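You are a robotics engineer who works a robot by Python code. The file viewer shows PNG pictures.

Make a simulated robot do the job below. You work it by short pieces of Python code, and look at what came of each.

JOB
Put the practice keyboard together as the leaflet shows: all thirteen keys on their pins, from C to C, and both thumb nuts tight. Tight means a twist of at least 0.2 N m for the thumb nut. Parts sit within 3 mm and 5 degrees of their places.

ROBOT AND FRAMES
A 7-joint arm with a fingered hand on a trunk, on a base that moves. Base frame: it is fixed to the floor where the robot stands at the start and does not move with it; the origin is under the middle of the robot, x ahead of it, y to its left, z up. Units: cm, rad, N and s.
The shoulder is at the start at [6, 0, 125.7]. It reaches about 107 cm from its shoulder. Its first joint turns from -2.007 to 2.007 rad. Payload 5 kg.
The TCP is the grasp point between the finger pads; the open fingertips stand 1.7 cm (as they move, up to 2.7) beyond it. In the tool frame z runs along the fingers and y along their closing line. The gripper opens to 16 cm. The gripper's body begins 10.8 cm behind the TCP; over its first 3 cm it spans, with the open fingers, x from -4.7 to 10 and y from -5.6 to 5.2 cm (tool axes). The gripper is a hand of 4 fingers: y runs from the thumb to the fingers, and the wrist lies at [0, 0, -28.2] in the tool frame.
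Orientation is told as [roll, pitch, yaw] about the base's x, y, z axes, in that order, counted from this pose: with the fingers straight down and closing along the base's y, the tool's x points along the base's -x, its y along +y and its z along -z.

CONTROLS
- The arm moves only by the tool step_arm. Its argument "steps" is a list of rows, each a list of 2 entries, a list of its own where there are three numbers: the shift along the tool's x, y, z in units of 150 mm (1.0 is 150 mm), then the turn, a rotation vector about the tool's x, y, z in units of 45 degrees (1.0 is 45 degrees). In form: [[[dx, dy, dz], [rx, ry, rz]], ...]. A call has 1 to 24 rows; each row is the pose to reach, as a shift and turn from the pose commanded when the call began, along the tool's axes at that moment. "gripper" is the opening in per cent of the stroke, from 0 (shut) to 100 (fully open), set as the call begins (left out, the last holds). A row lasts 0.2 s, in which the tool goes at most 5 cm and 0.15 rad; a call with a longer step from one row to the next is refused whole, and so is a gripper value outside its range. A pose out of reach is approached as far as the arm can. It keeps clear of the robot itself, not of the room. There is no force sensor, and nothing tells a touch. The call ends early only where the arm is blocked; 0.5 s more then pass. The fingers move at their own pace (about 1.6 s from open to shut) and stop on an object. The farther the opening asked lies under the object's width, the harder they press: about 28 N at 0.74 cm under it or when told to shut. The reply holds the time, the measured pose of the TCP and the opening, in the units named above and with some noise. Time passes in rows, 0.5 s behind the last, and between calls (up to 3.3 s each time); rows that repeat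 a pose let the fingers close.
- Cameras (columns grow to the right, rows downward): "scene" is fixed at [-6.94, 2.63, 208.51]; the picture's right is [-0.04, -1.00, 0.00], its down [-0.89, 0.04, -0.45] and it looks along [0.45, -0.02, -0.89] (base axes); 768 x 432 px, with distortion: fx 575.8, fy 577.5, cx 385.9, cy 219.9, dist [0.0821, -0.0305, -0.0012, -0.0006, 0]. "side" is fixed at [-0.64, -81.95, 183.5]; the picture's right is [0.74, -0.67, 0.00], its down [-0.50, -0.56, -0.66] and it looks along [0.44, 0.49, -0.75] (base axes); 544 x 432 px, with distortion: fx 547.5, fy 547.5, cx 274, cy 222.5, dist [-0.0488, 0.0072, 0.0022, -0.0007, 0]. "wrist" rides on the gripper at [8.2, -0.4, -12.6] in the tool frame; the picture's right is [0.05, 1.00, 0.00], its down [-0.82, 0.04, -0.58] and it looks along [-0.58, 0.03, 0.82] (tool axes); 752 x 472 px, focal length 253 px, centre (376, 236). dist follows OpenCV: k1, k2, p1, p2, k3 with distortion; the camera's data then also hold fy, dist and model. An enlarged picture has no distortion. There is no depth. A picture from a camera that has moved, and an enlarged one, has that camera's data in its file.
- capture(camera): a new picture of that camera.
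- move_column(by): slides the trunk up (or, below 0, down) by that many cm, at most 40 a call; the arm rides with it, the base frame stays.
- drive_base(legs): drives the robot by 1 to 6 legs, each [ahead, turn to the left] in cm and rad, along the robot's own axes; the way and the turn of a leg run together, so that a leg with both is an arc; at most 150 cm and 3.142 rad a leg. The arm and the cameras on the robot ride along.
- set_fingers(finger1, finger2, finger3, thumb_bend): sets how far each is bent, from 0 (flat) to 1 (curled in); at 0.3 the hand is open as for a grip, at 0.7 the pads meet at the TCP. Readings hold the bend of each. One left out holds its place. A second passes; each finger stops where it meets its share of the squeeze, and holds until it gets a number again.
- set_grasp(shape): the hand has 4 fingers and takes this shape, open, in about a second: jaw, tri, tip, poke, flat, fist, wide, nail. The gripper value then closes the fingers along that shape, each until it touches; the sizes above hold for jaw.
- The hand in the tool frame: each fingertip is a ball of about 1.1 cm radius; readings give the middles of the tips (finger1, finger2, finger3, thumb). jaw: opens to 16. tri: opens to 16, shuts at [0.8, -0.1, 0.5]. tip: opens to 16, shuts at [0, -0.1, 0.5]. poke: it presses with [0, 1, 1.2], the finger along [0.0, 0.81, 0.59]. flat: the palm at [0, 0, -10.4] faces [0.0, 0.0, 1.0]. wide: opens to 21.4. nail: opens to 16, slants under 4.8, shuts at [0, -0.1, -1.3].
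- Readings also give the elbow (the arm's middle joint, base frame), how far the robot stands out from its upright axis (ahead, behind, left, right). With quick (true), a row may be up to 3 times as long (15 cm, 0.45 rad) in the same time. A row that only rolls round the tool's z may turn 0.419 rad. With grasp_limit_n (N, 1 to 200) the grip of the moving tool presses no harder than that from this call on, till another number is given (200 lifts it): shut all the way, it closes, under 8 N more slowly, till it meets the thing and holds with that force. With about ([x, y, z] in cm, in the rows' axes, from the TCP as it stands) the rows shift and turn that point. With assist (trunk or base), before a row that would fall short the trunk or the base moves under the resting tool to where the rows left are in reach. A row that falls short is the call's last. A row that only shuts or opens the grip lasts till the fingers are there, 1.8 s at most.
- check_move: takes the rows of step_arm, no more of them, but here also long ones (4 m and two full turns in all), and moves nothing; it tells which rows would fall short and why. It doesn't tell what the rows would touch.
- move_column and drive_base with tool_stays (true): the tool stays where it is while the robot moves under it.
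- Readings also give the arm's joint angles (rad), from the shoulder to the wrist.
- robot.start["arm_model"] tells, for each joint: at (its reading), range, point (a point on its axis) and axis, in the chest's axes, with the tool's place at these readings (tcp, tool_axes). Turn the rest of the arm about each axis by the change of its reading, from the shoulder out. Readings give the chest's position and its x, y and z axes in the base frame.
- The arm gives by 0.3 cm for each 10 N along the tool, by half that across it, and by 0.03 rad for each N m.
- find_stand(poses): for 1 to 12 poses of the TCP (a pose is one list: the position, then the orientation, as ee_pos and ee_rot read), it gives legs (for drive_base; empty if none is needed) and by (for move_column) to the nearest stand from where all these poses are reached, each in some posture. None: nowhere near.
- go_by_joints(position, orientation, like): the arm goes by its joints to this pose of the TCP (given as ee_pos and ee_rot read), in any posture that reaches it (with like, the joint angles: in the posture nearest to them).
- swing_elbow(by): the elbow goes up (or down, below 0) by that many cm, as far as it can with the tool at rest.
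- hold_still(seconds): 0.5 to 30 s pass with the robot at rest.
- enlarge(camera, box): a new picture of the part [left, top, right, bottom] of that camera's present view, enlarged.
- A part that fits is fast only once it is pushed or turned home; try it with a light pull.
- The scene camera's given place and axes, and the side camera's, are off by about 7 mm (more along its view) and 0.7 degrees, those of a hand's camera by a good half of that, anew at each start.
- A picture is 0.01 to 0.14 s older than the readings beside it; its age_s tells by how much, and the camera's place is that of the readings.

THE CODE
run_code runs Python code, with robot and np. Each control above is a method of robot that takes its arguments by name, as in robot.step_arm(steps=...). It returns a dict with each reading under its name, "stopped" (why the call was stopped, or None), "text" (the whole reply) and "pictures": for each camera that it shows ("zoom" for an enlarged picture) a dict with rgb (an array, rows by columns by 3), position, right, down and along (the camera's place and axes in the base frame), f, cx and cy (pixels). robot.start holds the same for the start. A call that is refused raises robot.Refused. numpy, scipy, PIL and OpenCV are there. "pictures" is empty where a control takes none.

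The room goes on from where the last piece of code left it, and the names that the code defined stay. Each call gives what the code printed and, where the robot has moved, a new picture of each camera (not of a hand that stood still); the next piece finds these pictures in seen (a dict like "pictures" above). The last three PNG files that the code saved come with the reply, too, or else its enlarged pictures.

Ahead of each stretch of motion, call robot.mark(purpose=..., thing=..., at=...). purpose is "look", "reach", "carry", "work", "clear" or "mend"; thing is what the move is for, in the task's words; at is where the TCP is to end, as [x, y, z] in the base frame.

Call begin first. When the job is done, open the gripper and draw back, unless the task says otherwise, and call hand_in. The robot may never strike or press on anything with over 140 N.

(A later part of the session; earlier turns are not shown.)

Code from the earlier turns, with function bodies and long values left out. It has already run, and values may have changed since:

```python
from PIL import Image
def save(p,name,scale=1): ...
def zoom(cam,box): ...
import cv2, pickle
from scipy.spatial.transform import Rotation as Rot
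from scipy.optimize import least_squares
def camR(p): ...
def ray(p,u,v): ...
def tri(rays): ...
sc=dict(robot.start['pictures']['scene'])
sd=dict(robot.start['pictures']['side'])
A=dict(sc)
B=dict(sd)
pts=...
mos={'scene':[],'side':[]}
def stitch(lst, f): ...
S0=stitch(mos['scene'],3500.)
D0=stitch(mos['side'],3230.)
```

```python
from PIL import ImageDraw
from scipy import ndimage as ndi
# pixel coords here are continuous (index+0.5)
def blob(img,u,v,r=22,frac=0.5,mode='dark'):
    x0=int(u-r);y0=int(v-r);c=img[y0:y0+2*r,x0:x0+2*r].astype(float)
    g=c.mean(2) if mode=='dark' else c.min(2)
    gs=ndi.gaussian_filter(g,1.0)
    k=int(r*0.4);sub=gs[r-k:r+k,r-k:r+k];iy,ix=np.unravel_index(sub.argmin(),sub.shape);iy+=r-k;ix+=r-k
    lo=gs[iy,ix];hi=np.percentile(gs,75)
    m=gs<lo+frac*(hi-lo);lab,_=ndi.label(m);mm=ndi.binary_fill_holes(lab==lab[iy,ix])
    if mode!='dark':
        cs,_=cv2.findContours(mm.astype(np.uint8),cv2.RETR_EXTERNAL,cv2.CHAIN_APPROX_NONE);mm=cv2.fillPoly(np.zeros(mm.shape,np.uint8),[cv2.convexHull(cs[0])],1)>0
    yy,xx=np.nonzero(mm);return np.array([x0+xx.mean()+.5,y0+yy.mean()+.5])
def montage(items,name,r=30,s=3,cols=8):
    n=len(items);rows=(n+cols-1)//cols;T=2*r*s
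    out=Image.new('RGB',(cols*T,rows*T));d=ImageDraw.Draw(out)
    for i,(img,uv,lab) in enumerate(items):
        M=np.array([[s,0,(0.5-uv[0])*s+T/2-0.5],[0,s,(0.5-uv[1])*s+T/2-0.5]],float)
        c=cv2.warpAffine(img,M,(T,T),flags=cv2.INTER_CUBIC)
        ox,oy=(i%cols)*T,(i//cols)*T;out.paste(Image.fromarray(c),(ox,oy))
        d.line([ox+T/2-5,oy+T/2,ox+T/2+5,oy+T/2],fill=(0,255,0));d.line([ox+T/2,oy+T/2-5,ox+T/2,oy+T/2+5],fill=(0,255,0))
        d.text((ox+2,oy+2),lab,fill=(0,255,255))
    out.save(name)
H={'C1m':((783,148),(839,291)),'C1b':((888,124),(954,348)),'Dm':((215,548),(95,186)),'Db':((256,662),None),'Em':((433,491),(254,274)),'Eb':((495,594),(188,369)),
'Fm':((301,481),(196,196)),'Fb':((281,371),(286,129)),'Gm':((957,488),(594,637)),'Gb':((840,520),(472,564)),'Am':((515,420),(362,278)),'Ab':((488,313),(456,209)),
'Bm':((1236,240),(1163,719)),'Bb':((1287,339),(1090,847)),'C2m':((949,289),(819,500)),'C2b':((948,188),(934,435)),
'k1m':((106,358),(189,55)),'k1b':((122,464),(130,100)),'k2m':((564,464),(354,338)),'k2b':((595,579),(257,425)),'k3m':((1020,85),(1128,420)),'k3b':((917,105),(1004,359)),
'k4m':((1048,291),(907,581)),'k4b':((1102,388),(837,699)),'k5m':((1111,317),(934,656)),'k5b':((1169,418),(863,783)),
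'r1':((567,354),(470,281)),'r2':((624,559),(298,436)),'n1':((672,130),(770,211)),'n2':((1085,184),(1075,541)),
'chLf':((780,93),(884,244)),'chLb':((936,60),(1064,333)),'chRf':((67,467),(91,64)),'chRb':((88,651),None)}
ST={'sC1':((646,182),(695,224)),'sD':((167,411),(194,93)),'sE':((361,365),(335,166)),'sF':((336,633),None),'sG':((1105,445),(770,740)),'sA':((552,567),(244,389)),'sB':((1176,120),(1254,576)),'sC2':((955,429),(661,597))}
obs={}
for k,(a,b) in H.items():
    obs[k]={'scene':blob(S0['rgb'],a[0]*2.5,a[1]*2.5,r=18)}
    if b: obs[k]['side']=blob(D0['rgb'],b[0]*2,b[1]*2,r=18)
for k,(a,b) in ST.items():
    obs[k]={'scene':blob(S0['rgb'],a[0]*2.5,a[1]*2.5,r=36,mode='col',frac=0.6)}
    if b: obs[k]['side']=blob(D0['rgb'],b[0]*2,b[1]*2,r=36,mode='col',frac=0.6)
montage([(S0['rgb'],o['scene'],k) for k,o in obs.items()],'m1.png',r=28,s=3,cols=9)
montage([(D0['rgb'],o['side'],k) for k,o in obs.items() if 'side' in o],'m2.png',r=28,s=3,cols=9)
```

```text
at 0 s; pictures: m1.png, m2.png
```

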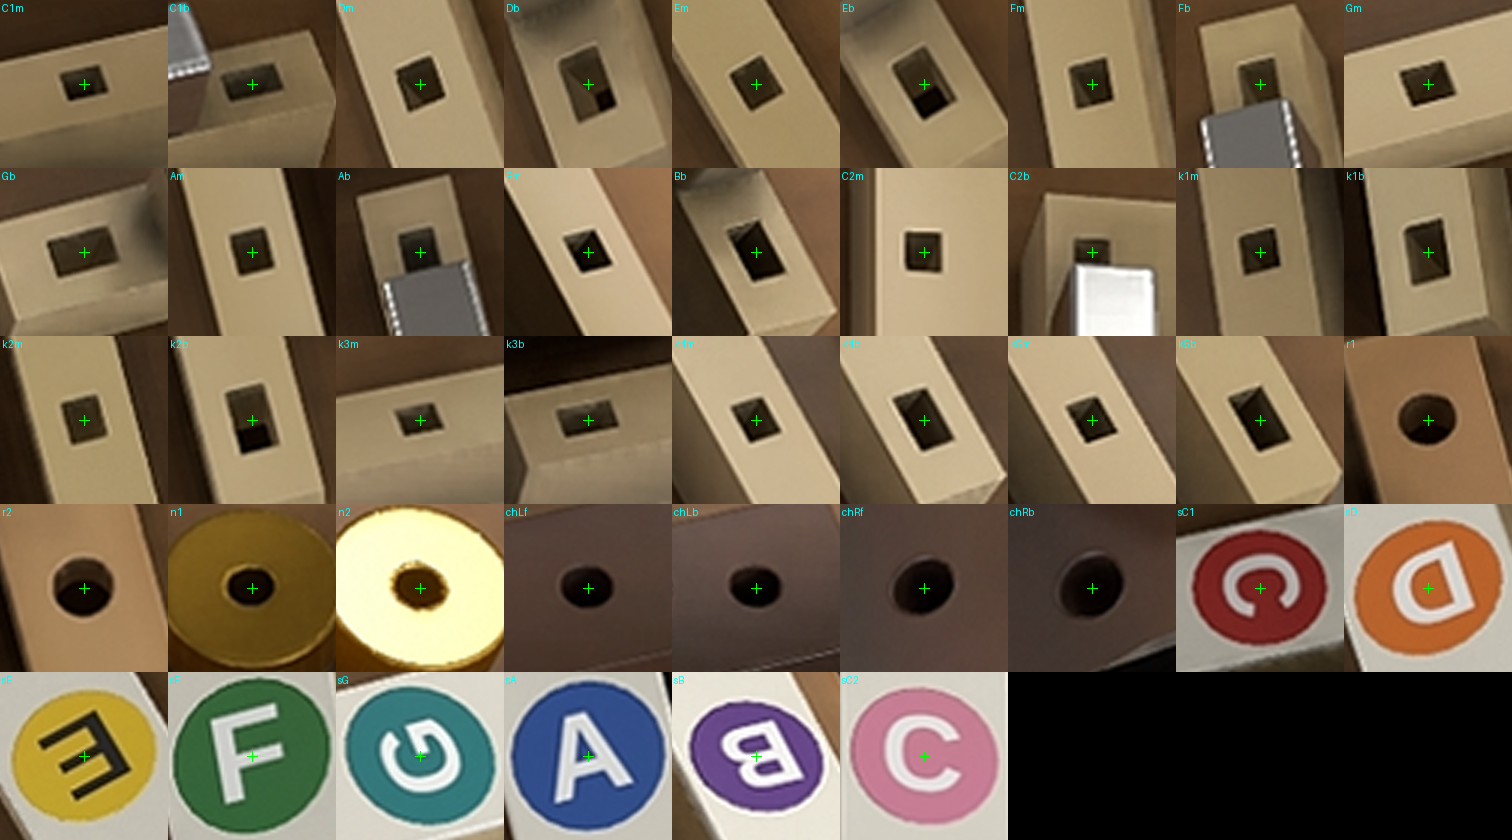

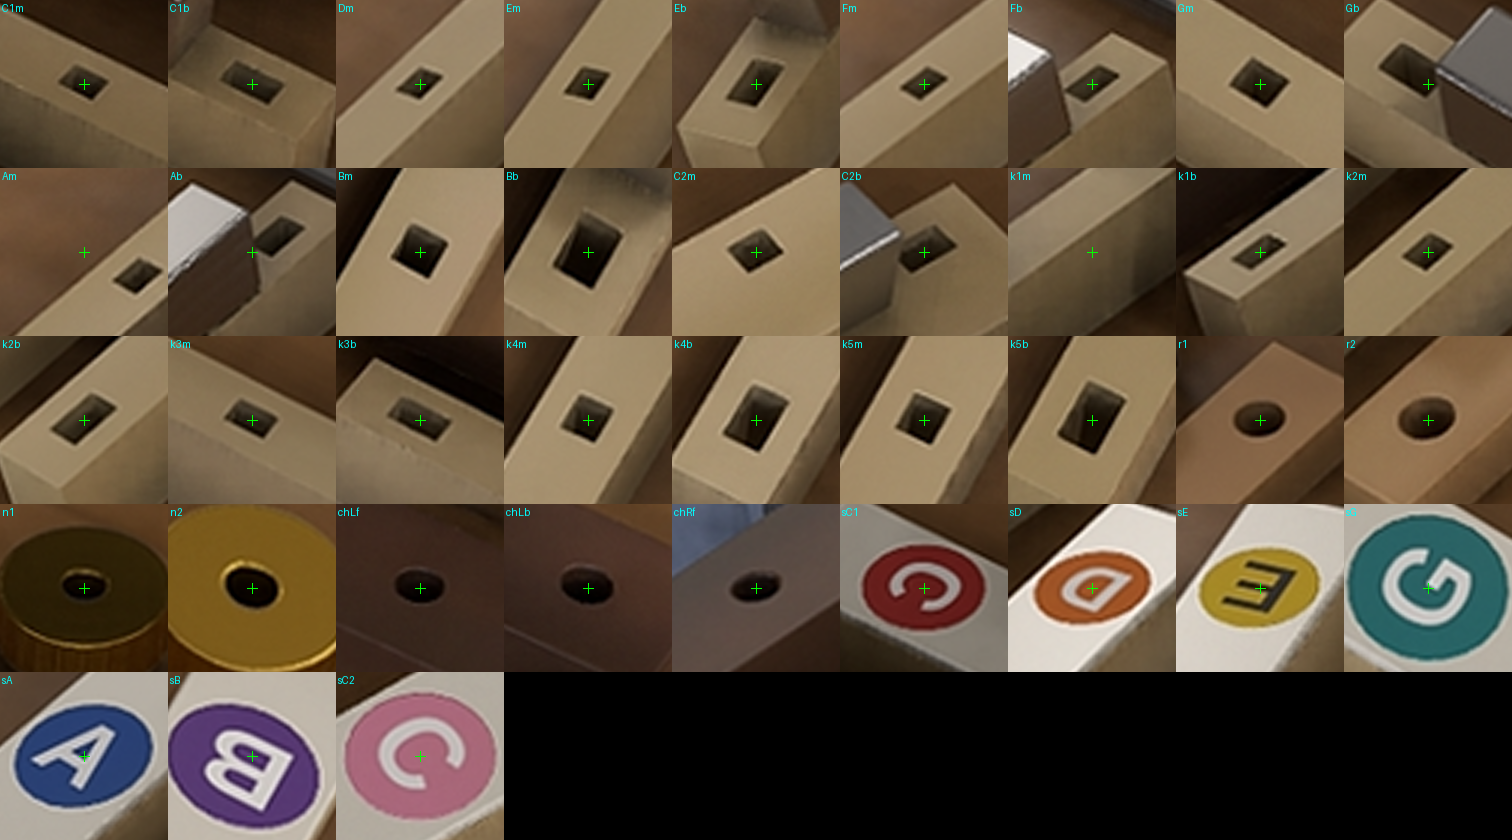

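```python
obs['Am']['side']=blob(D0['rgb'],*(obs['Am']['side']+[17.5,8]),r=18)
for k in('Fb','Ab','C2b'): obs[k].pop('scene')
for k in('Gb','Ab','k1m','sB'): obs[k].pop('side')
obs.pop('Ab')
def n2(p,uv): return np.array([(uv[0]-p['cx'])/p['f'],(uv[1]-p['cy'])/p['f']])
def topix(p,n): return np.array([n[0]*p['f']+p['cx'],n[1]*p['f']+p['cy']])
for k in('bFL','bFR','bBR','bBL','redFL','redFR','redBR','redBL','studL','studR','pinFL','mid0','mid12','back0','back12'):
    a,b=pts[k]; obs[k]={'scene':topix(S0,n2(A,(np.array(a)+.5)/1.8)),'side':topix(D0,n2(B,(np.array(b)+.5)/2))}
CAL={'scene':np.zeros(6),'side':np.zeros(6),'wrist':np.zeros(6)}
def pose(p,cal=None):
    c=(cal or CAL)[p['cam']];R=camR(p)
    return np.array(p['position'],float)+R@c[:3], R@Rot.from_rotvec(c[3:]).as_matrix()
def proj(p,X,cal=None):
    o,R=pose(p,cal);Y=(np.asarray(X,float)-o)@R
    return np.stack([Y[...,0]/Y[...,2]*p['f']+p['cx'],Y[...,1]/Y[...,2]*p['f']+p['cy']],-1)
def ray(p,u,v):
    o,R=pose(p);d=R@np.array([(u-p['cx'])/p['f'],(v-p['cy'])/p['f'],1.0]);return o,d/np.linalg.norm(d)
def atz(p,uv,z):
    o,d=ray(p,*uv);return o+d*(z-o[2])/d[2]
P0={'scene':S0,'side':D0}
keytop=[k for k in obs if (k[-1] in 'mb' and not k.startswith('ch'))]
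stk=[k for k in obs if k in ST]
names=[k for k in obs if len(obs[k])==2]
X0=np.array([tri([ray(P0[c],*uv) for c,uv in obs[k].items()])[0] for k in names])
def res(x):
    cal={'scene':x[:6],'side':x[6:12]};zk,zs=x[12:14];X=x[14:].reshape(-1,3);r=[]
    for k,Xi in zip(names,X):
        w=0.7 if (k in H or k in ST) else 2
        for c,uv in obs[k].items(): r+=list((proj(P0[c],Xi,cal)-uv)/w)
        if k in keytop: r.append((Xi[2]-zk)/0.02)
        if k in stk: r.append((Xi[2]-zs)/0.02)
    for c in('scene','side'): r+=list(cal[c][:3]/[0.5,0.5,0.9])+list(cal[c][3:]/0.009)
    return np.array(r)
x=np.r_[np.zeros(12),84,84,X0.ravel()]
s=least_squares(res,x,loss='soft_l1',x_scale='jac');x=s.x
CAL['scene']=x[:6];CAL['side']=x[6:12];print(CAL,x[12:14],np.sqrt(np.mean(res(x)**2)))
PT={}
for k,Xi in zip(names,x[14:].reshape(-1,3)):
    X,e=tri([ray(P0[c],*uv) for c,uv in obs[k].items()]);PT[k]=Xi;print(k,X,np.round(e[0],3))
```

```text
{'scene': array([-0.05 ,  0.178,  0.587, -0.012, -0.004,  0.002]), 'side': array([ 0.096, -0.156, -0.575, -0.004,  0.002,  0.001]), 'wrist': array([0., 0., 0., 0., 0., 0.])} [81.539 81.565] 0.20757907080386817
C1m [ 76.522 -15.784  81.528] 0.004
C1b [ 78.994 -27.316  81.524] 0.001
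Dm [34.269 41.225 81.541] 0.001
Em [39.082 20.912 81.543] 0.002
Eb [28.856 15.03  81.513] 0.001
Fm [40.608 33.603 81.562] 0.002
Gm [ 37.23  -28.938  81.529] 0.003
Am [46.094 13.063 81.547] 0.0
Bm [ 63.038 -61.599  81.543] 0.001
Bb [ 51.549 -64.247  81.526] 0.0
C2m [ 58.664 -31.166  81.55 ] 0.001
k1b [43.087 50.973 81.532] 0.003
k2m [41.28   8.348 81.553] 0.002
k2b [29.784  5.699 81.525] 0.002
k3m [ 83.552 -42.431  81.544] 0.005
k3b [ 81.345 -30.84   81.529] 0.001
k4m [ 58.12  -41.168  81.552] 0.006
k4b [ 46.873 -44.765  81.558] 0.006
k5m [ 54.719 -47.009  81.548] 0.003
k5b [ 43.487 -50.636  81.533] 0.001
r1 [53.283  7.928 80.729] 0.002
r2 [31.859  2.985 80.711] 0.002
n1 [79.346 -3.98  81.333] 0.013
n2 [ 70.695 -47.316  81.374] 0.003
chLf [ 82.101 -15.674  83.546] 0.001
chLb [ 86.097 -33.168  83.026] 0.004
chRf [42.181 55.355 83.544] 0.007
sC1 [72.759 -0.807 81.573] 0.002
sD [48.464 47.272 81.578] 0.01
sE [52.621 28.371 81.553] 0.0
sG [ 41.007 -43.883  81.56 ] 0.001
sA [31.052  9.704 81.56 ] 0.005
sC2 [ 43.307 -29.614  81.57 ] 0.004
bFL [34.412 -1.581 81.377] 0.053
bFR [ 40.239 -26.491  81.332] 0.046
bBR [ 72.753 -18.875  81.602] 0.065
bBL [67.078  6.168 81.332] 0.025
redFL [38.081 -4.143 81.642] 0.009
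redFR [ 42.346 -22.51   81.63 ] 0.003
redBR [ 47.871 -21.233  81.734] 0.015
redBL [43.577 -2.883 81.733] 0.009
studL [57.315  1.923 87.387] 0.001
studR [ 62.351 -19.427  87.261] 0.014
pinFL [39.83  -2.13  84.984] 0.002
mid0 [54.577 -0.947 85.097] 0.035
mid12 [ 58.368 -17.1    85.088] 0.034
back0 [66.024  1.737 85.154] 0.015
back12 [ 69.746 -14.449  85.253] 0.005
at 0 s; pictures: none, as the robot has not moved
```

```python
def ortho(p,O,e1,e2,r1,r2,ppc=40,grid=1.0,lines=False):
    # picture: right=e1, up=e2
    O,e1,e2=map(lambda a:np.asarray(a,float),(O,e1,e2))
    a=np.arange(r1[0],r1[1],1/ppc)+.5/ppc;b=np.arange(r2[1],r2[0],-1/ppc)-.5/ppc
    X=O+a[None,:,None]*e1+b[:,None,None]*e2;uv=(proj(p,X)-0.5).astype(np.float32)
    im=Image.fromarray(cv2.remap(p['rgb'],uv[...,0],uv[...,1],cv2.INTER_CUBIC))
    if grid:
        d=ImageDraw.Draw(im)
        for t in np.arange(np.ceil(r1[0]/grid)*grid,r1[1],grid):
            xx=(t-r1[0])*ppc;d.line([xx,0,xx,6],fill=(0,255,0));d.text((xx+2,4),f'{t:g}',fill=(0,255,255))
            for t2 in np.arange(np.ceil(r2[0]/grid)*grid,r2[1],grid):
                yy=(r2[1]-t2)*ppc;d.rectangle([xx-.5,yy-.5,xx+.5,yy+.5],fill=(0,255,0))
        for t in np.arange(np.ceil(r2[0]/grid)*grid,r2[1],grid):
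            yy=(r2[1]-t)*ppc;d.line([0,yy,6,yy],fill=(0,255,0));d.text((7,yy-5),f'{t:g}',fill=(0,255,255))
    return im
def vstack(ims,name):
    W=max(i.width for i in ims);o=Image.new('RGB',(W,sum(i.height+4 for i in ims)));y=0
    for i in ims:o.paste(i,(0,y));y+=i.height+4
    o.save(name)
def hstack(ims,name=None):
    Hh=max(i.height for i in ims);o=Image.new('RGB',(sum(i.width+4 for i in ims),Hh));x=0
    for i in ims:o.paste(i,(x,0));x+=i.width+4
    if name:o.save(name)
    return o
EZ=np.array([0,0,1.])
def unit(v): v=np.asarray(v,float);return v/np.linalg.norm(v)
zk=81.54
def keyframe(m,b):
    e=b-m;e[2]=0;e=unit(e);return m,e,np.cross(EZ,e)
ims=[]
for k in('C1','E','B','k4'):
    m,e,n=keyframe(PT[k+'m'],PT[k+'b']);print(k,np.linalg.norm(PT[k+'m']-PT[k+'b']))
    ims.append(ortho(S0,m,e,n,(-19,14),(-2.5,2.5),ppc=45))
m,e,n=keyframe(PT['C1m'],PT['C1b'])
ims.append(ortho(D0,m-0.63*n,e,EZ,(-19,14),(-2.5,2.5),ppc=45))
m,e,n=keyframe(PT['k3m'],PT['k3b'])
ims.append(ortho(D0,m+0.63*n,e,EZ,(-19,14),(-2.5,2.5),ppc=45))
vstack(ims,'o1.png')
```

```text
C1 11.793984153588495
E 11.808450703299883
B 11.79746358537264
k4 11.807697606076053
at 0 s; pictures: o1.png
```

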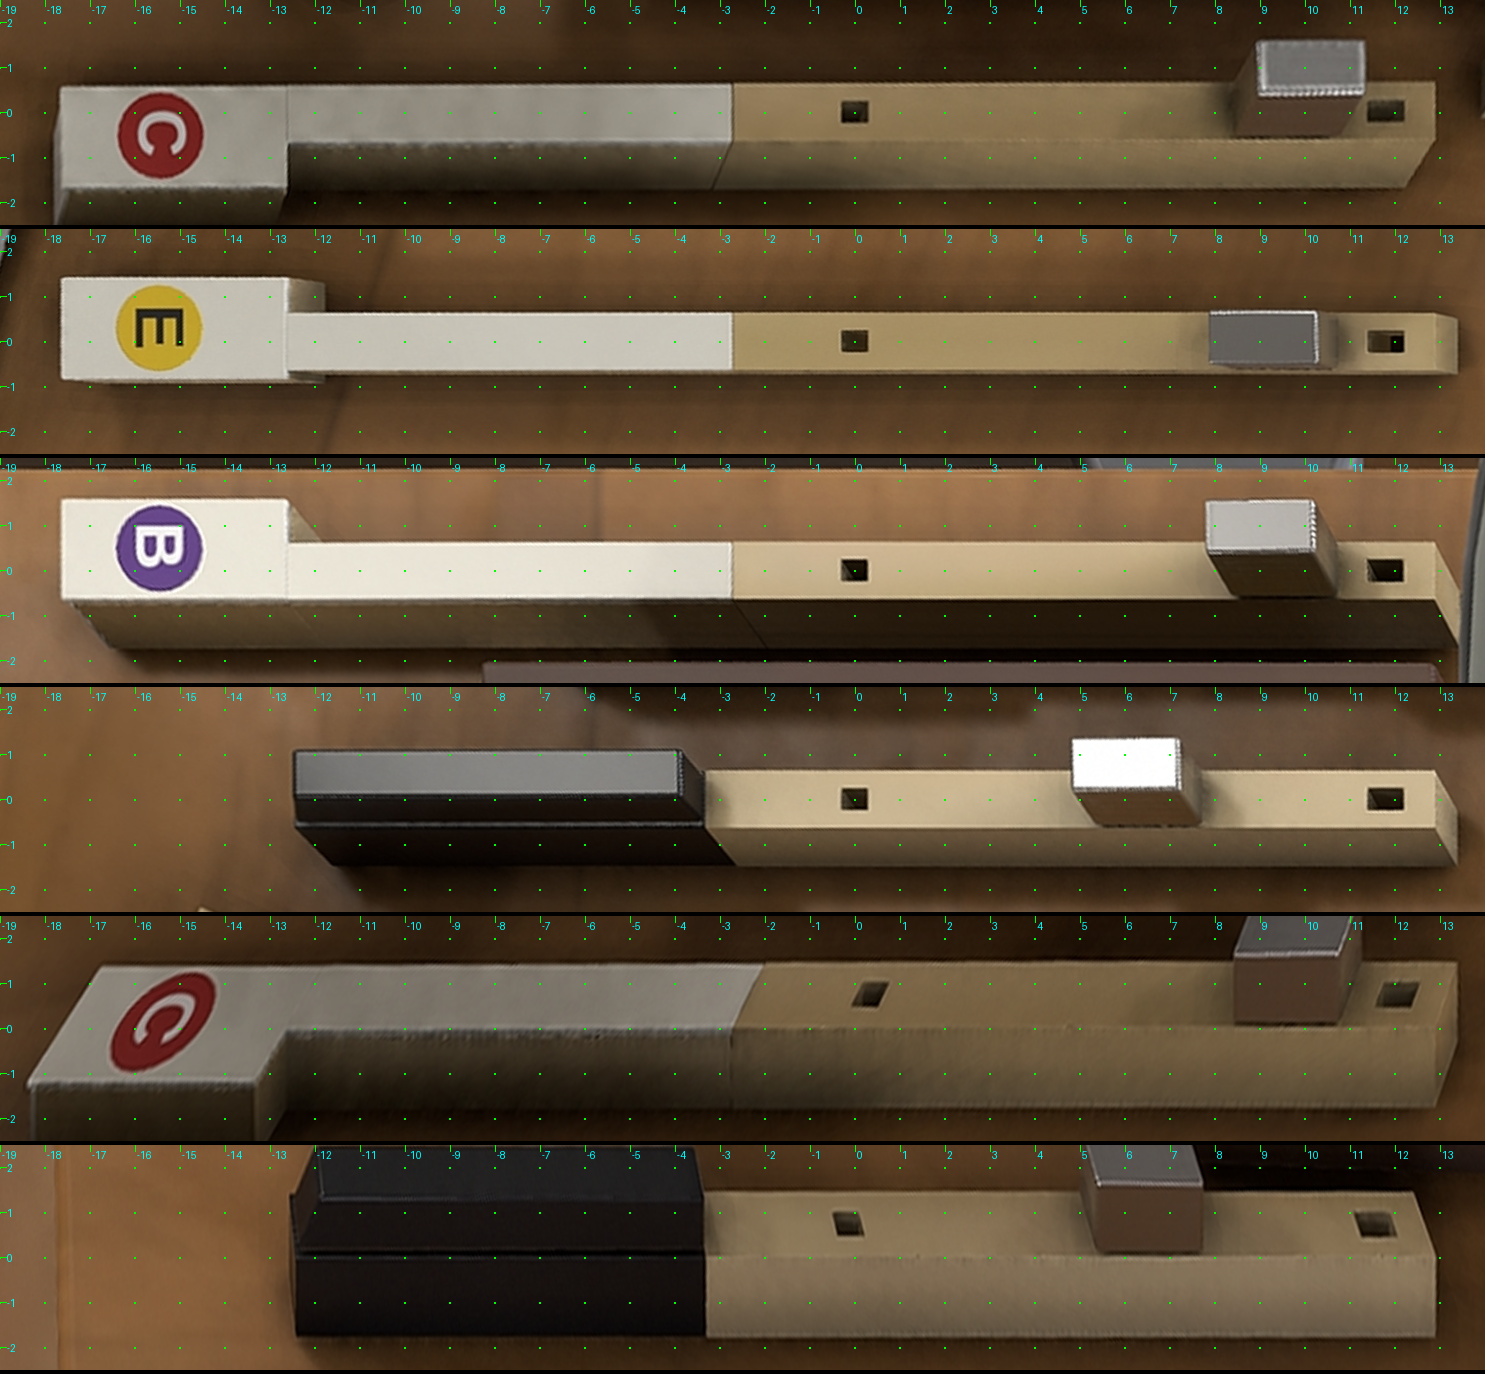

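```python
ev=unit((PT['mid0']-PT['mid12']+PT['back0']-PT['back12'])*[1,1,0]);eu=np.cross(ev,EZ);O=PT['mid0']*[1,1,0]
print(eu,ev,np.degrees(np.arctan2(eu[1],eu[0])))
zt=zk-1.78
ims=[ortho(D0,O+zt*EZ,-ev,EZ,(-4,22),(0,8),ppc=55),ortho(D0,O+zt*EZ+11.8*eu,-ev,EZ,(-4,22),(0,8),ppc=55),ortho(S0,O+zt*EZ,-ev,EZ,(-4,22),(0,8),ppc=55)]
vstack(ims,'o1.png')
ortho(S0,O+81.68*EZ,-ev,eu,(-6,24),(-22,16),ppc=34).save('o2.png')
```

```text
[ 0.974  0.226 -0.   ] [-0.226  0.974 -0.   ] 13.07867442703238
at 0 s; pictures: o1.png, o2.png
```

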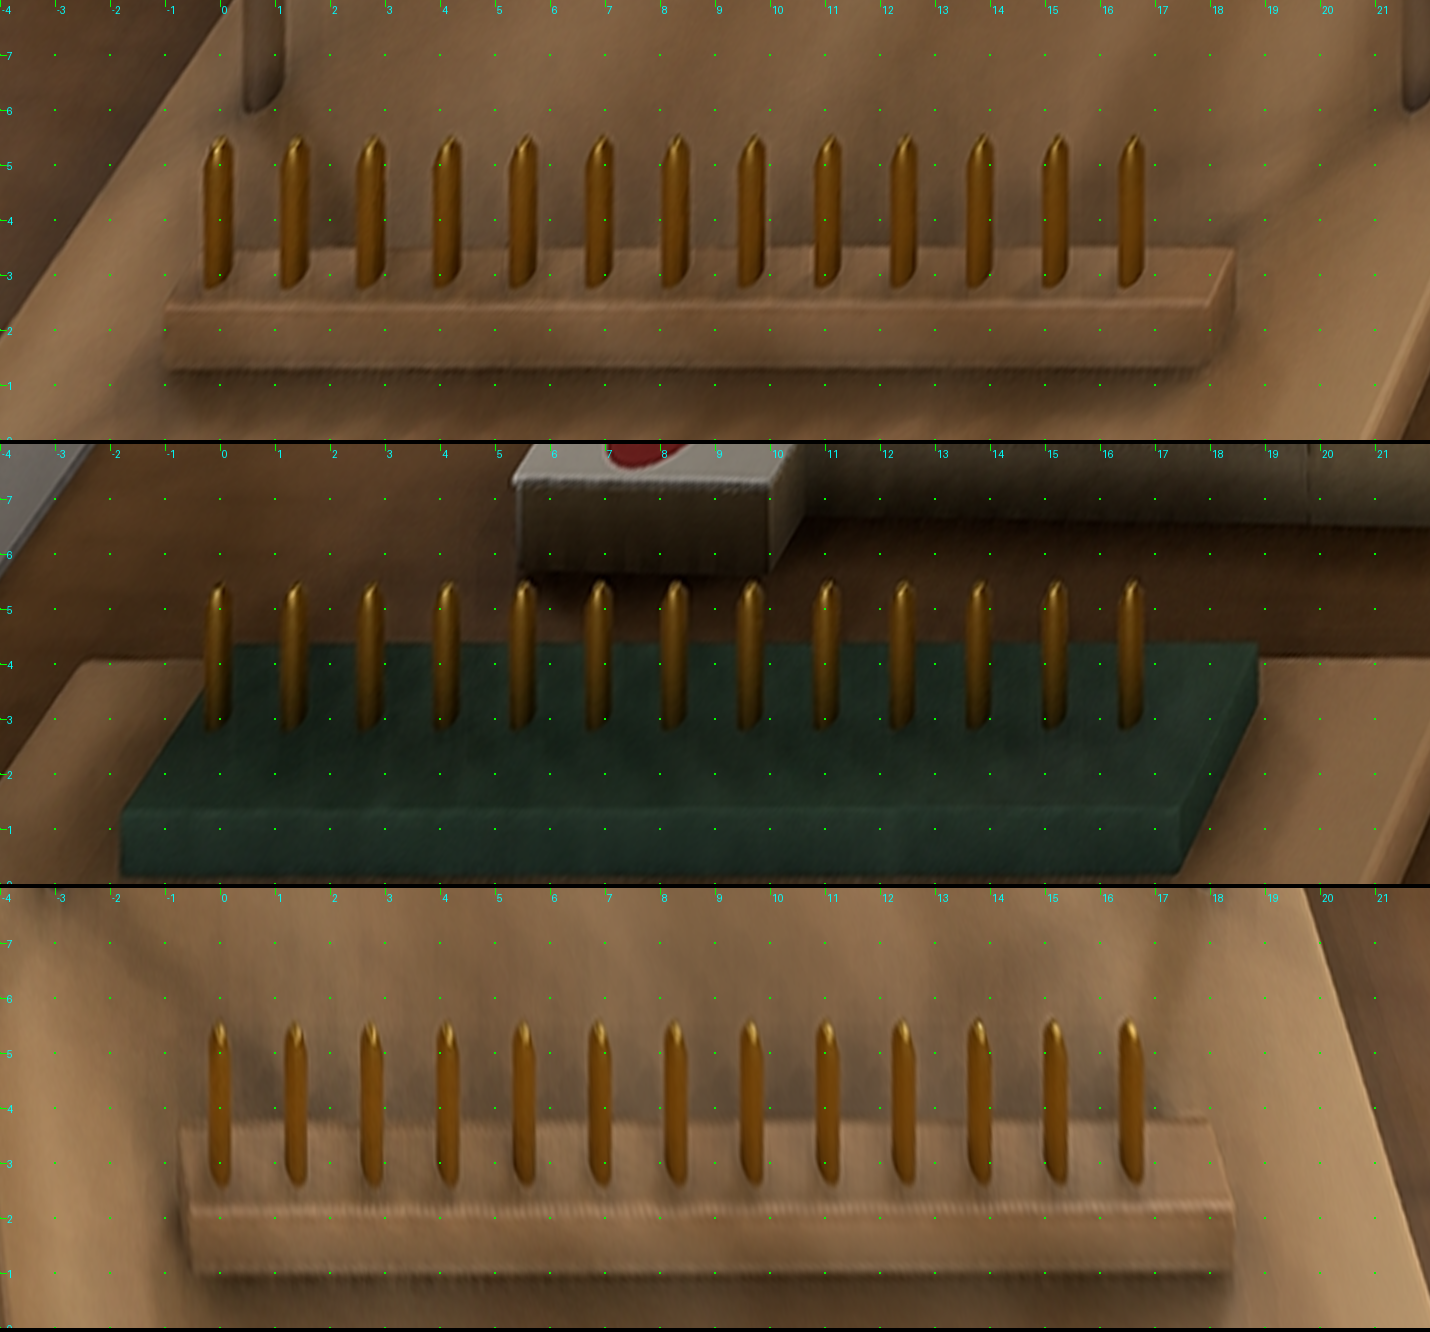

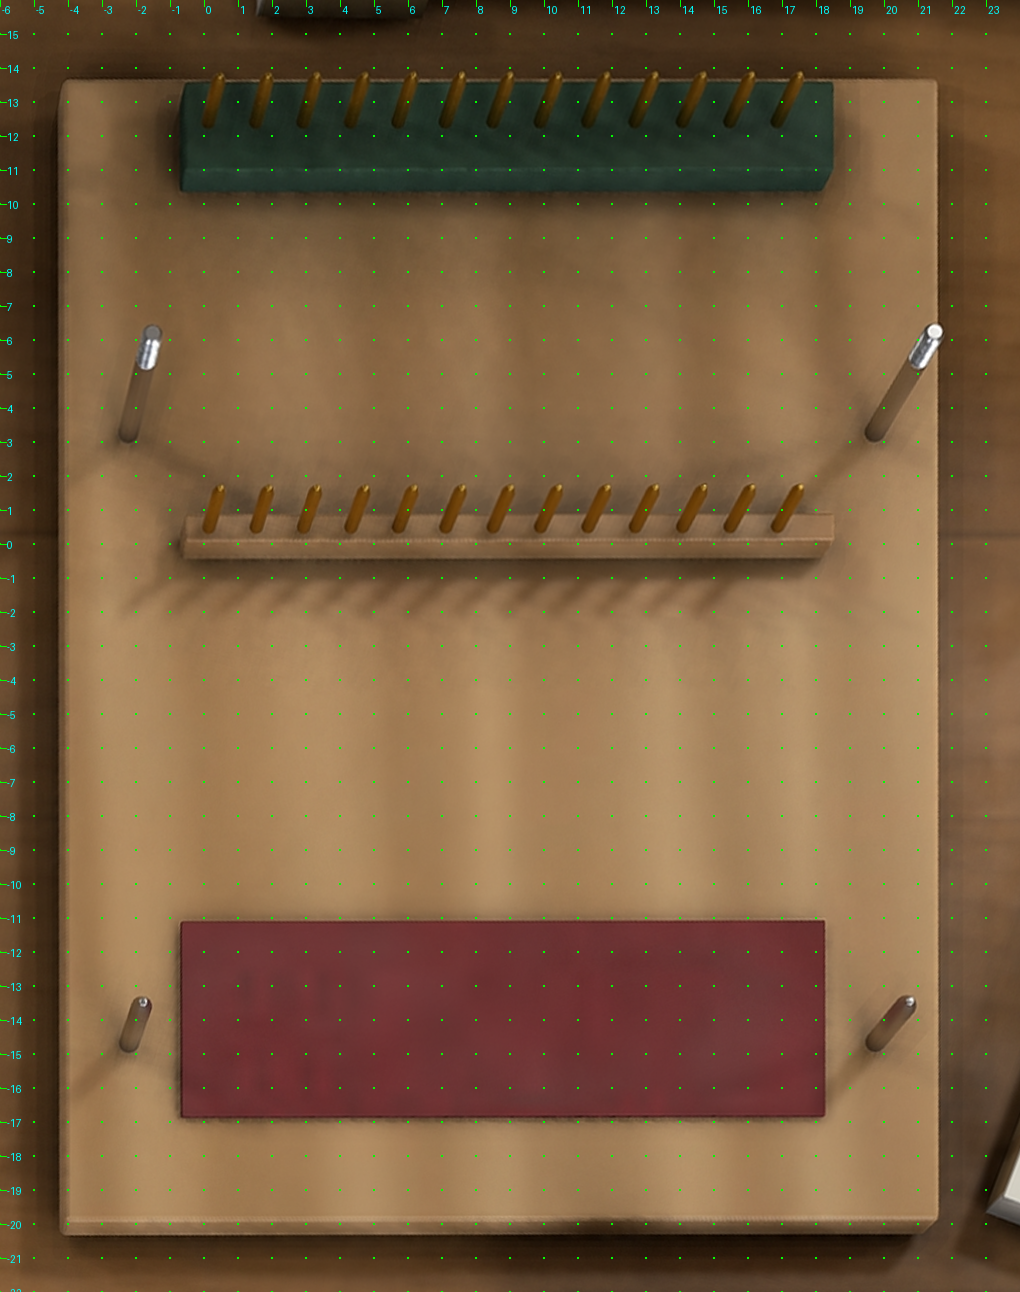

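```python
AM=robot.start['arm_model'];q0=np.array(AM['at']);JP=np.array(AM['point']);JA=np.array([unit(a) for a in AM['axis']]);JR=np.array(AM['range'])
R0=np.diag([-1.,1,-1])
def Rrpy(rpy): return Rot.from_euler('xyz',rpy).as_matrix()@R0
def rpyR(R): return Rot.from_matrix(R@R0.T).as_euler('xyz')
def Ryaw(deg): return Rrpy([0,0,np.radians(deg)])
def fk(q,chest=np.array([0,0,125.6]),hd=0):
    R=np.eye(3);t=np.zeros(3);P=[]
    for i in range(7):
        P.append(R@JP[i]+t)
        Ri=Rot.from_rotvec(JA[i]*(q[i]-q0[i])).as_matrix();t=R@(JP[i]-Ri@JP[i])+t;R=R@Ri
    Rz=Rot.from_euler('z',hd).as_matrix()
    return Rz@(R@np.array(AM['tcp'])+t)+chest,Rz@R@np.array(AM['tool_axes']).T,np.array(P)@Rz.T+chest
print(np.linalg.norm(JP[3]-JP[1]),np.linalg.norm(JP[5]-JP[3]))
for uv in [(55,650),(270,710),(800,595),(1190,440),(1300,335),(1135,5),(15,220)]:
    print('table edge',atz(S0,np.array(uv)*2.5,zt))
print('corner',atz(D0,(1072*2,1000*2),zt))
# full pictures: leaflet corners etc
def undist(p,uv):
    K=np.array([[p['f'],0,p['cx']],[0,p['fy'],p['cy']],[0,0,1]]);n=cv2.undistortPoints(np.array([[uv]],float),K,np.array(p['dist']))[0,0]
    return np.array([n[0]*p['f']+p['cx'],n[1]*p['f']+p['cy']])
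sc['cam']='scene';sd['cam']='side'
for k,(a,b) in {'leafTR':((329,82),(250,59)),'leafTL':((130,122),(130,13)),'leafBR':((352,197),(220,166)),'leafBL':((181,237),(110,113)),'legfoot':((435,107),(347,166)),'wbBL':((420,45),(345,75))}.items():
    print(k,tri([ray(sc,*undist(sc,a)),ray(sd,*undist(sd,b))]))
G={}
for k in('C1','D','E','F','G','A','B','C2','k1','k2','k3','k4','k5'):
    m=atz(S0,obs[k+'m']['scene'],zk)
    if k+'b' in obs and 'scene' in obs[k+'b']: b=atz(S0,obs[k+'b']['scene'],zk)
    else:
        off={'F':-0.33,'A':0.12,'C2':-0.5}[k];s_=atz(S0,obs['s'+k]['scene'],zk+.03);b=m+(m-s_)
    m,e,n=keyframe(m,b);G[k]=(m,np.degrees(np.arctan2(e[1],e[0])));g=m+1.5*e
    print(k,g,G[k][1],np.hypot(g[0]-6,g[1]), robot.find_stand(poses=[list(g)+[0,0,np.radians(G[k][1])]])['text'])
```

```text
38.890196708167984 39.50749928810985
table edge [25.781 55.658 79.76 ]
table edge [19.5   35.464 79.76 ]
table edge [ 28.057 -13.262  79.76 ]
table edge [ 41.925 -52.87   79.76 ]
table edge [ 52.812 -66.444  79.76 ]
table edge [ 95.366 -57.951  79.76 ]
table edge [72.149 66.402 79.76 ]
corner [ 43.208 -69.746  79.76 ]
leafTR (array([ 76.715,  12.309, 106.379]), [np.float64(0.12244747635656075), np.float64(0.12244747635656388)])
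leafTL (array([ 67.393,  53.988, 106.223]), [np.float64(0.13018312485286607), np.float64(0.13018312485287356)])
leafBR (array([61.873,  8.993, 80.636]), [np.float64(0.24936306770790556), np.float64(0.2493630677079418)])
leafBL (array([52.187, 50.092, 80.697]), [np.float64(0.18604533425776223), np.float64(0.18604533425777348)])
legfoot (array([ 88.527, -13.923,  80.046]), [np.float64(0.022413432651577844), np.float64(0.022413432651582316)])
wbBL (array([ 88.336,  -8.758, 105.842]), [np.float64(1.3073519633498911), np.float64(1.3073519633499207)])
C1 [ 76.824 -17.248  81.54 ] -77.88269502334713 72.89356525291795 legs: [[15.0, 0.0]]
by: 0.0
D [32.888 40.644 81.54 ] -157.19115846016365 48.732387975404116 legs: []
by: 0.0
E [37.785 20.165 81.54 ] -150.10711563459597 37.64188047722438 legs: []
by: 0.0
F [42.063 34.01  81.54 ] 15.515366987628951 49.5700880694501 legs: []
by: 0.0
G [ 36.889 -27.475  81.54 ] 103.10832839284568 41.340206512768454 legs: []
by: 0.0
A [47.561 13.39  81.54 ] 12.582005379997565 43.664920143827075 legs: []
by: 0.0
B [ 61.578 -61.936  81.54 ] -167.0726138536831 83.21638141304548 legs: [[0.0, -0.785], [21.21, 0.0], [0.0, 0.785]]
by: -10.0
C2 [ 60.16  -31.319  81.54 ] -5.777949329537607 62.563597278306005 legs: []
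by: -10.0
k1 [53.055 53.553 81.54 ] -165.48185046881278 71.28850099882914 legs: [[0.0, 0.785], [10.61, 0.0], [0.0, -0.785]]
by: 0.0
k2 [39.822  8.012 81.54 ] -167.02937823943077 34.757739836230144 legs: []
by: 0.0
k3 [ 83.267 -40.957  81.54 ] 100.80026350509472 87.451354450694 legs: [[0.0, -0.588], [27.04, 0.0], [0.0, 0.588]]
by: 0.0
k4 [ 56.705 -41.631  81.54 ] -162.24726646740035 65.60537397536483 legs: [[7.5, 0.0]]
by: 0.0
k5 [ 53.293 -47.472  81.54 ] -162.13588973970135 67.00864364877634 legs: [[0.0, -0.785], [10.61, 0.0], [0.0, 0.785]]
by: 0.0
at 0 s; pictures: scene, wrist, side
```

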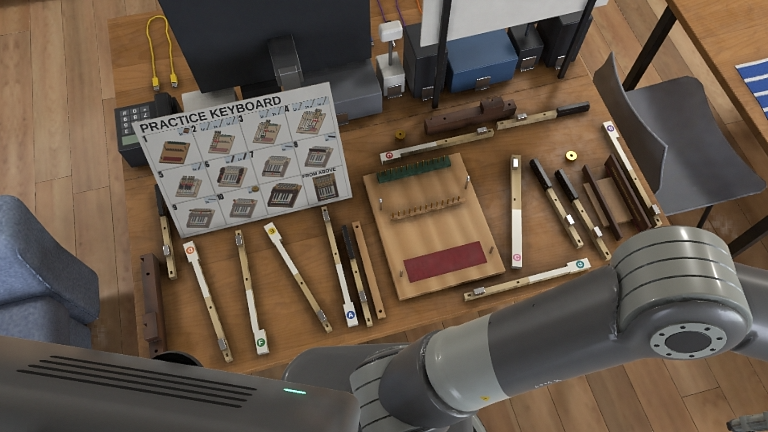

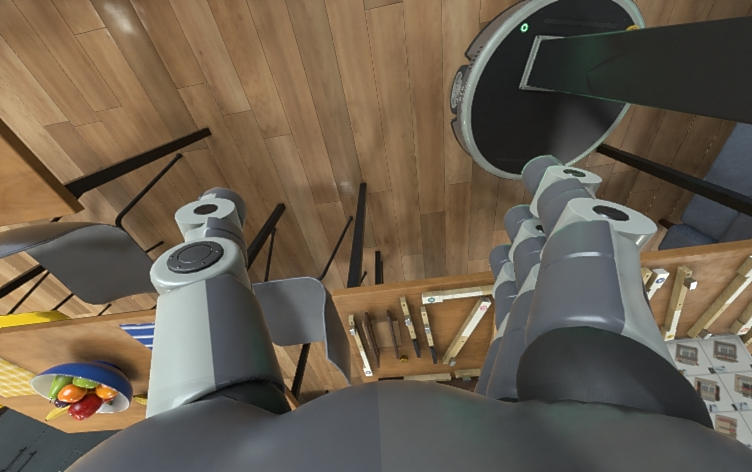

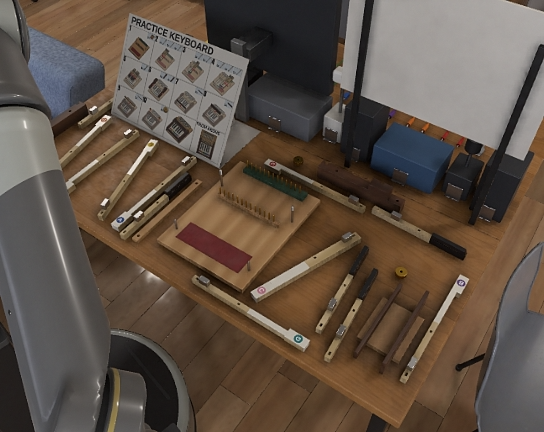

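```python
def Z(cam,box):
    r=robot.enlarge(camera=cam,box=[float(b) for b in box]);p=dict(r['pictures']['zoom']);p['cam']=cam;p['rd']={k:v for k,v in r.items() if k not in('pictures','text')};return p
w=Z('wrist',[340,270,520,385]);print(w['rd'],w['f'],w['rgb'].shape);save(w,'a.png',1.6)
w2=Z('wrist',[430,0,752,250]);save(w2,'b.png',1.3)
w0=dict(robot.start['pictures']['wrist']);w0['cam']='wrist'
for uv in[(524,87),(536,37),(470,110),(600,148)]:
    print(uv,atz(w0,uv,25),atz(w0,uv,0))
s2=Z('side',[0,250,230,432]);save(s2,'c.png',1.3)
```

```text
{'stopped': None, '4.10 times; it has an f, cx and cy of its own': ''} 1039.2 (472, 752, 3)
(524, 87) [ -2.99  -10.347  25.   ] [-1.577  2.313  0.   ]
(536, 37) [-16.339 -11.824  25.   ] [-18.27    0.466   0.   ]
(470, 110) [  4.962 -26.825  25.   ] [  8.366 -18.292   0.   ]
(600, 148) [15.531 26.873 25.   ] [21.582 48.854  0.   ]
at 0 s; pictures: a.png, b.png, c.png
```

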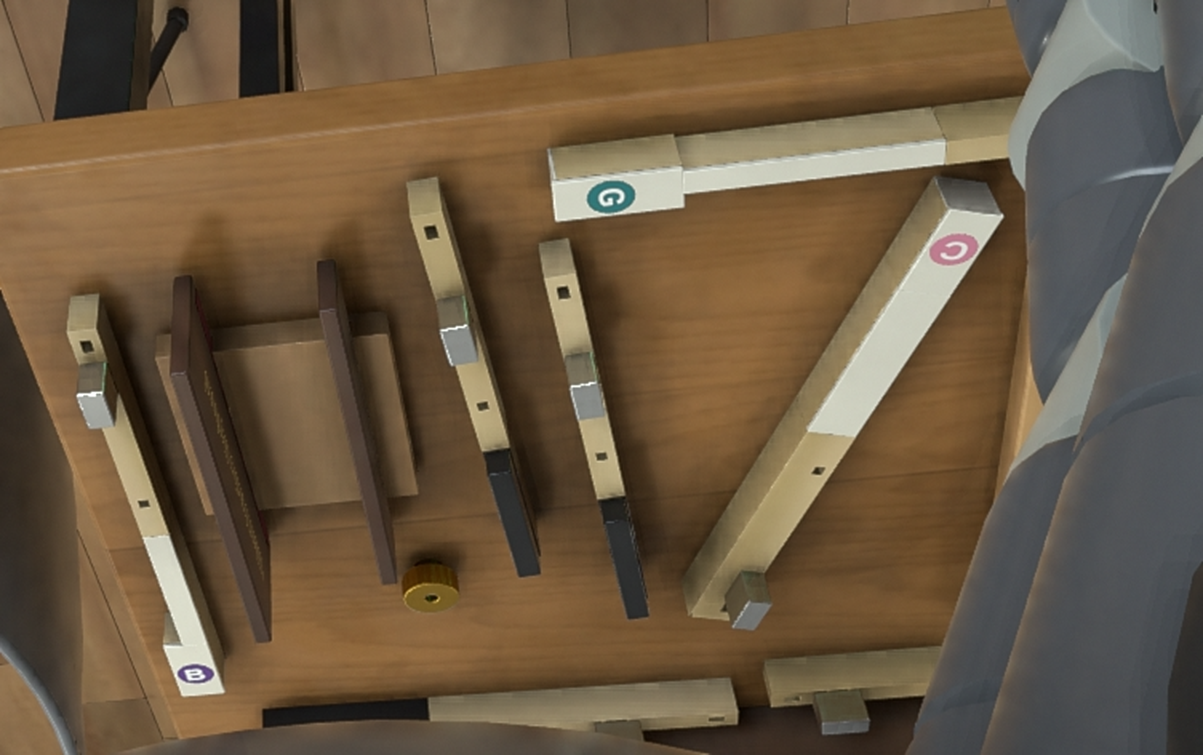

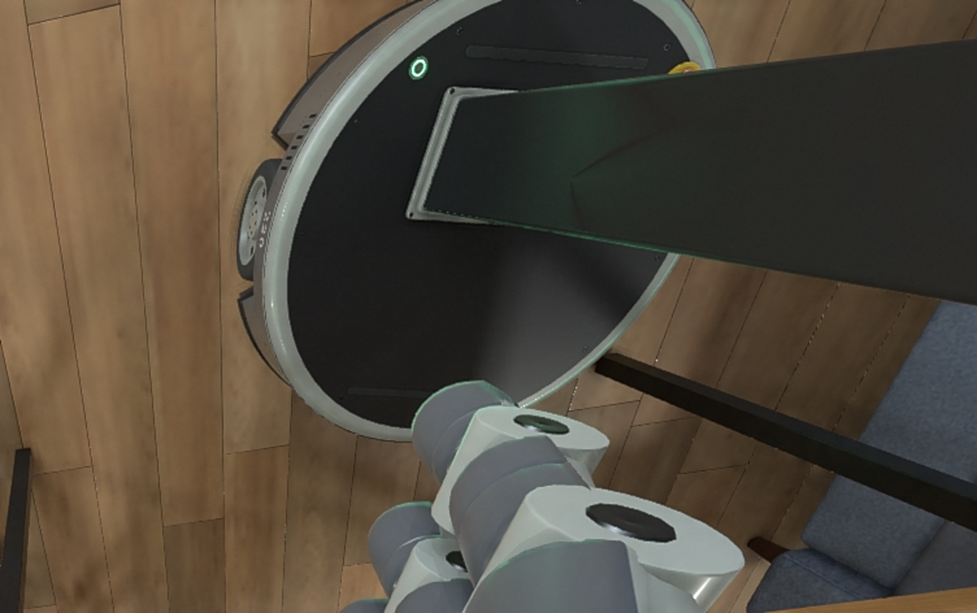

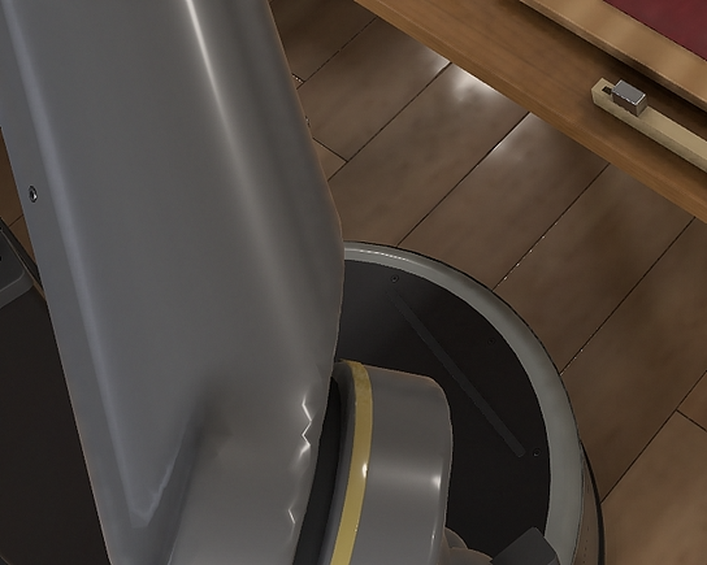

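```python
for i in range(4):
    r=robot.capture(camera='wrist');p=r['pictures']['wrist'];print(list(r.keys()) if i==0 else '',p['position'],p['along'],p['right'])
for i in range(3):
    p=Z('wrist',[340,270,520,385]);print(p['position'],p['along'],p['right'])
print(r['text'])
print(robot.check_move(steps=[[[-1,0,0],[0,0,0]]])['text'])
Image.new('RGB',(8,8)).save('dummy.png')
```

```text
['stopped', 'text', 'taken', 'pictures'] [ -8.63 -60.9  124.83] [ 0.576  0.028 -0.817] [-0.051  0.999 -0.002]
 [ -8.63 -60.9  124.83] [ 0.576  0.028 -0.817] [-0.051  0.999 -0.002]
 [ -8.63 -60.9  124.83] [ 0.576  0.028 -0.817] [-0.051  0.999 -0.002]
 [ -8.63 -60.9  124.83] [ 0.576  0.028 -0.817] [-0.051  0.999 -0.002]
[ -8.63 -60.9  124.83] [ 0.576  0.028 -0.817] [-0.051  0.999 -0.002]
[ -8.63 -60.9  124.83] [ 0.576  0.028 -0.817] [-0.051  0.999 -0.002]
[ -8.63 -60.9  124.83] [ 0.576  0.028 -0.817] [-0.051  0.999 -0.002]
taken
every row is in reach
fingertips at the last pose, as now bent (base frame): [[11.5, -51.4, 111.7], [14.5, -51.4, 111.7], [17.5, -51.4, 111.7], [14.5, -69.6, 112.0]]
at 0 s; pictures: scene, wrist, side, dummy.png
```

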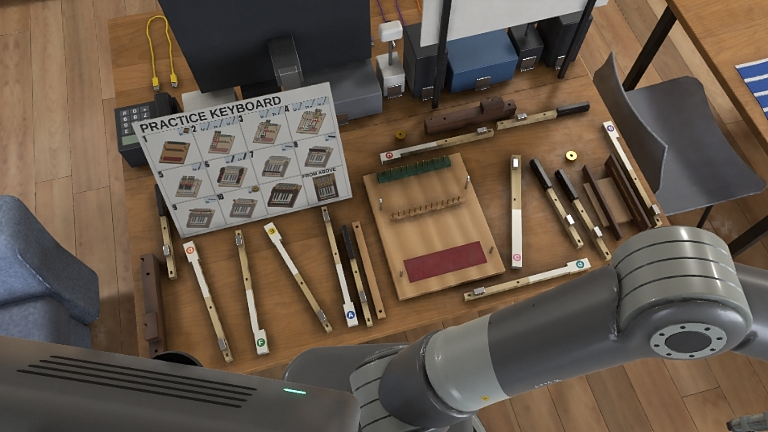

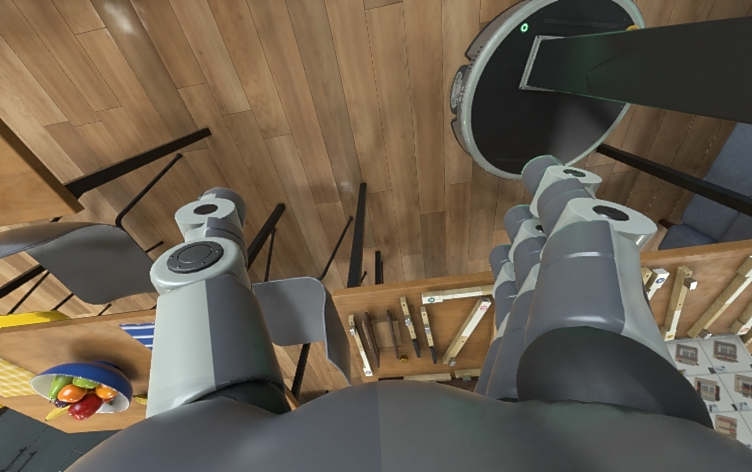

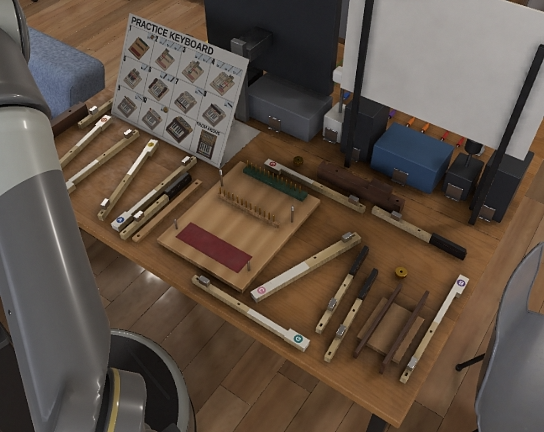

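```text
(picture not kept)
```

```python
def ik(P,R,qi,chest,hd=0,q3=0.):
    def f(q):
        p,r,_=fk(q,chest,hd);return np.r_[(p-P)/10,Rot.from_matrix(r@R.T).as_rotvec(),0.1*(q[2]-q3)]
    s=least_squares(f,qi);return s.x,np.linalg.norm(s.fun[:6])
ch=np.array([13,-6,125.6])
def show(k,g,yaw):
    az=np.arctan2(g[1]-ch[1],g[0]-ch[0]-6);out=[]
    for q3 in(-0.5,0,0.5):
        qi=np.array([-az,0.8,0,1.5,0,1.0,0]);qi[6]=(2.1+(az+1.677)-np.radians(yaw)+np.pi)%(2*np.pi)-np.pi
        q,e=ik(np.array(g),Ryaw(yaw),qi,ch,q3=q3);out.append(q)
    print(k,np.round(g,1),round(yaw),out[1].round(2),round(e,3),'q7:',[round(o[6],2) for o in out])
for k,(m,a) in G.items(): show(k,m+[0,0,.5],a+180)
show('place0',PT['mid0'],193);show('place12',PT['mid12'],193)
show('slip',PT['mid0']-19*eu-8.7*ev,103);show('slip',PT['mid0']-19*eu-8.7*ev,283)
```

```text
C1 [ 76.5 -15.8  82. ] 102 [ 0.17  1.03  0.    1.59 -0.16  0.61  2.6 ] 0.0 q7: [np.float64(2.02), np.float64(2.6), np.float64(3.11)]
D [34.3 41.2 82. ] 23 [-1.26  0.91  0.    1.9  -0.1   0.38 -0.81] 0.0 q7: [np.float64(-1.64), np.float64(-0.81), np.float64(-0.09)]
E [39.1 20.9 82. ] 30 [-0.93  0.8  -0.    2.36  0.   -0.03 -1.15] 0.0 q7: [np.float64(-2.82), np.float64(-1.15), np.float64(-2.64)]
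F [40.6 33.6 82. ] 196 [-1.07  0.87 -0.    2.04 -0.07  0.27  2.3 ] 0.0 q7: [np.float64(1.3), np.float64(2.3), np.float64(6.58)]
G [ 37.2 -28.9  82. ] 283 [ 0.9   0.8  -0.    2.47  0.04 -0.15 -1.09] 0.0 q7: [np.float64(-3.04), np.float64(-1.09), np.float64(-2.36)]
A [46.1 13.1 82. ] 193 [-0.61  0.8   0.    2.37  0.01 -0.04  1.98] 0.0 q7: [np.float64(0.28), np.float64(1.98), np.float64(0.51)]
B [ 63.  -61.6  82. ] 13 [ 0.9   1.29  0.    0.98 -0.27  1.02  3.31] 0.0 q7: [np.float64(3.01), np.float64(3.31), np.float64(3.57)]
C2 [ 58.7 -31.2  82. ] 174 [ 0.57  0.89  0.    1.98 -0.08  0.32  1.03] 0.0 q7: [np.float64(0.1), np.float64(1.03), np.float64(1.83)]
k1 [54.5 53.9 82. ] 15 [-1.04  1.25  0.    1.06 -0.26  0.97 -1.05] 0.0 q7: [np.float64(-1.38), np.float64(-1.05), np.float64(-0.77)]
k2 [41.3  8.3 82. ] 13 [-0.57  0.81 -0.    2.54  0.06 -0.24 -1.16] 0.0 q7: [np.float64(0.12), np.float64(-1.16), np.float64(-2.3)]
k3 [ 83.5 -42.4  82. ] 281 [ 0.51  1.41  0.    0.73 -0.32  1.18 -1.03] 0.0 q7: [np.float64(-1.24), np.float64(-1.03), np.float64(-0.85)]
k4 [ 58.1 -41.2  82. ] 18 [ 0.73  0.95  0.    1.79 -0.12  0.46  3.55] 0.0 q7: [np.float64(2.82), np.float64(3.55), np.float64(4.19)]
k5 [ 54.7 -47.   82. ] 18 [ 0.85  0.97  0.    1.73 -0.13  0.51  3.42] 0.0 q7: [np.float64(2.73), np.float64(3.42), np.float64(4.01)]
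place0 [54.6 -0.9 85.1] 193 [-0.14  0.72 -0.    2.33 -0.02  0.1   1.46] 0.0 q7: [np.float64(0.12), np.float64(1.46), np.float64(5.99)]
place12 [ 58.4 -17.1  85.1] 193 [ 0.28  0.76 -0.    2.19 -0.06  0.23  1.01] 0.0 q7: [np.float64(-0.05), np.float64(1.01), np.float64(1.95)]
slip [ 38.  -13.7  85.1] 103 [ 0.39  0.73 -0.    2.72  0.09 -0.35  2.62] 0.0 q7: [np.float64(3.68), np.float64(2.62), np.float64(1.67)]
slip [ 38.  -13.7  85.1] 283 [ 0.39  0.73  0.    2.72  0.09 -0.35 -0.52] 0.0 q7: [np.float64(0.54), np.float64(-0.52), np.float64(-1.47)]
at 0 s; pictures: none, as the robot has not moved
```

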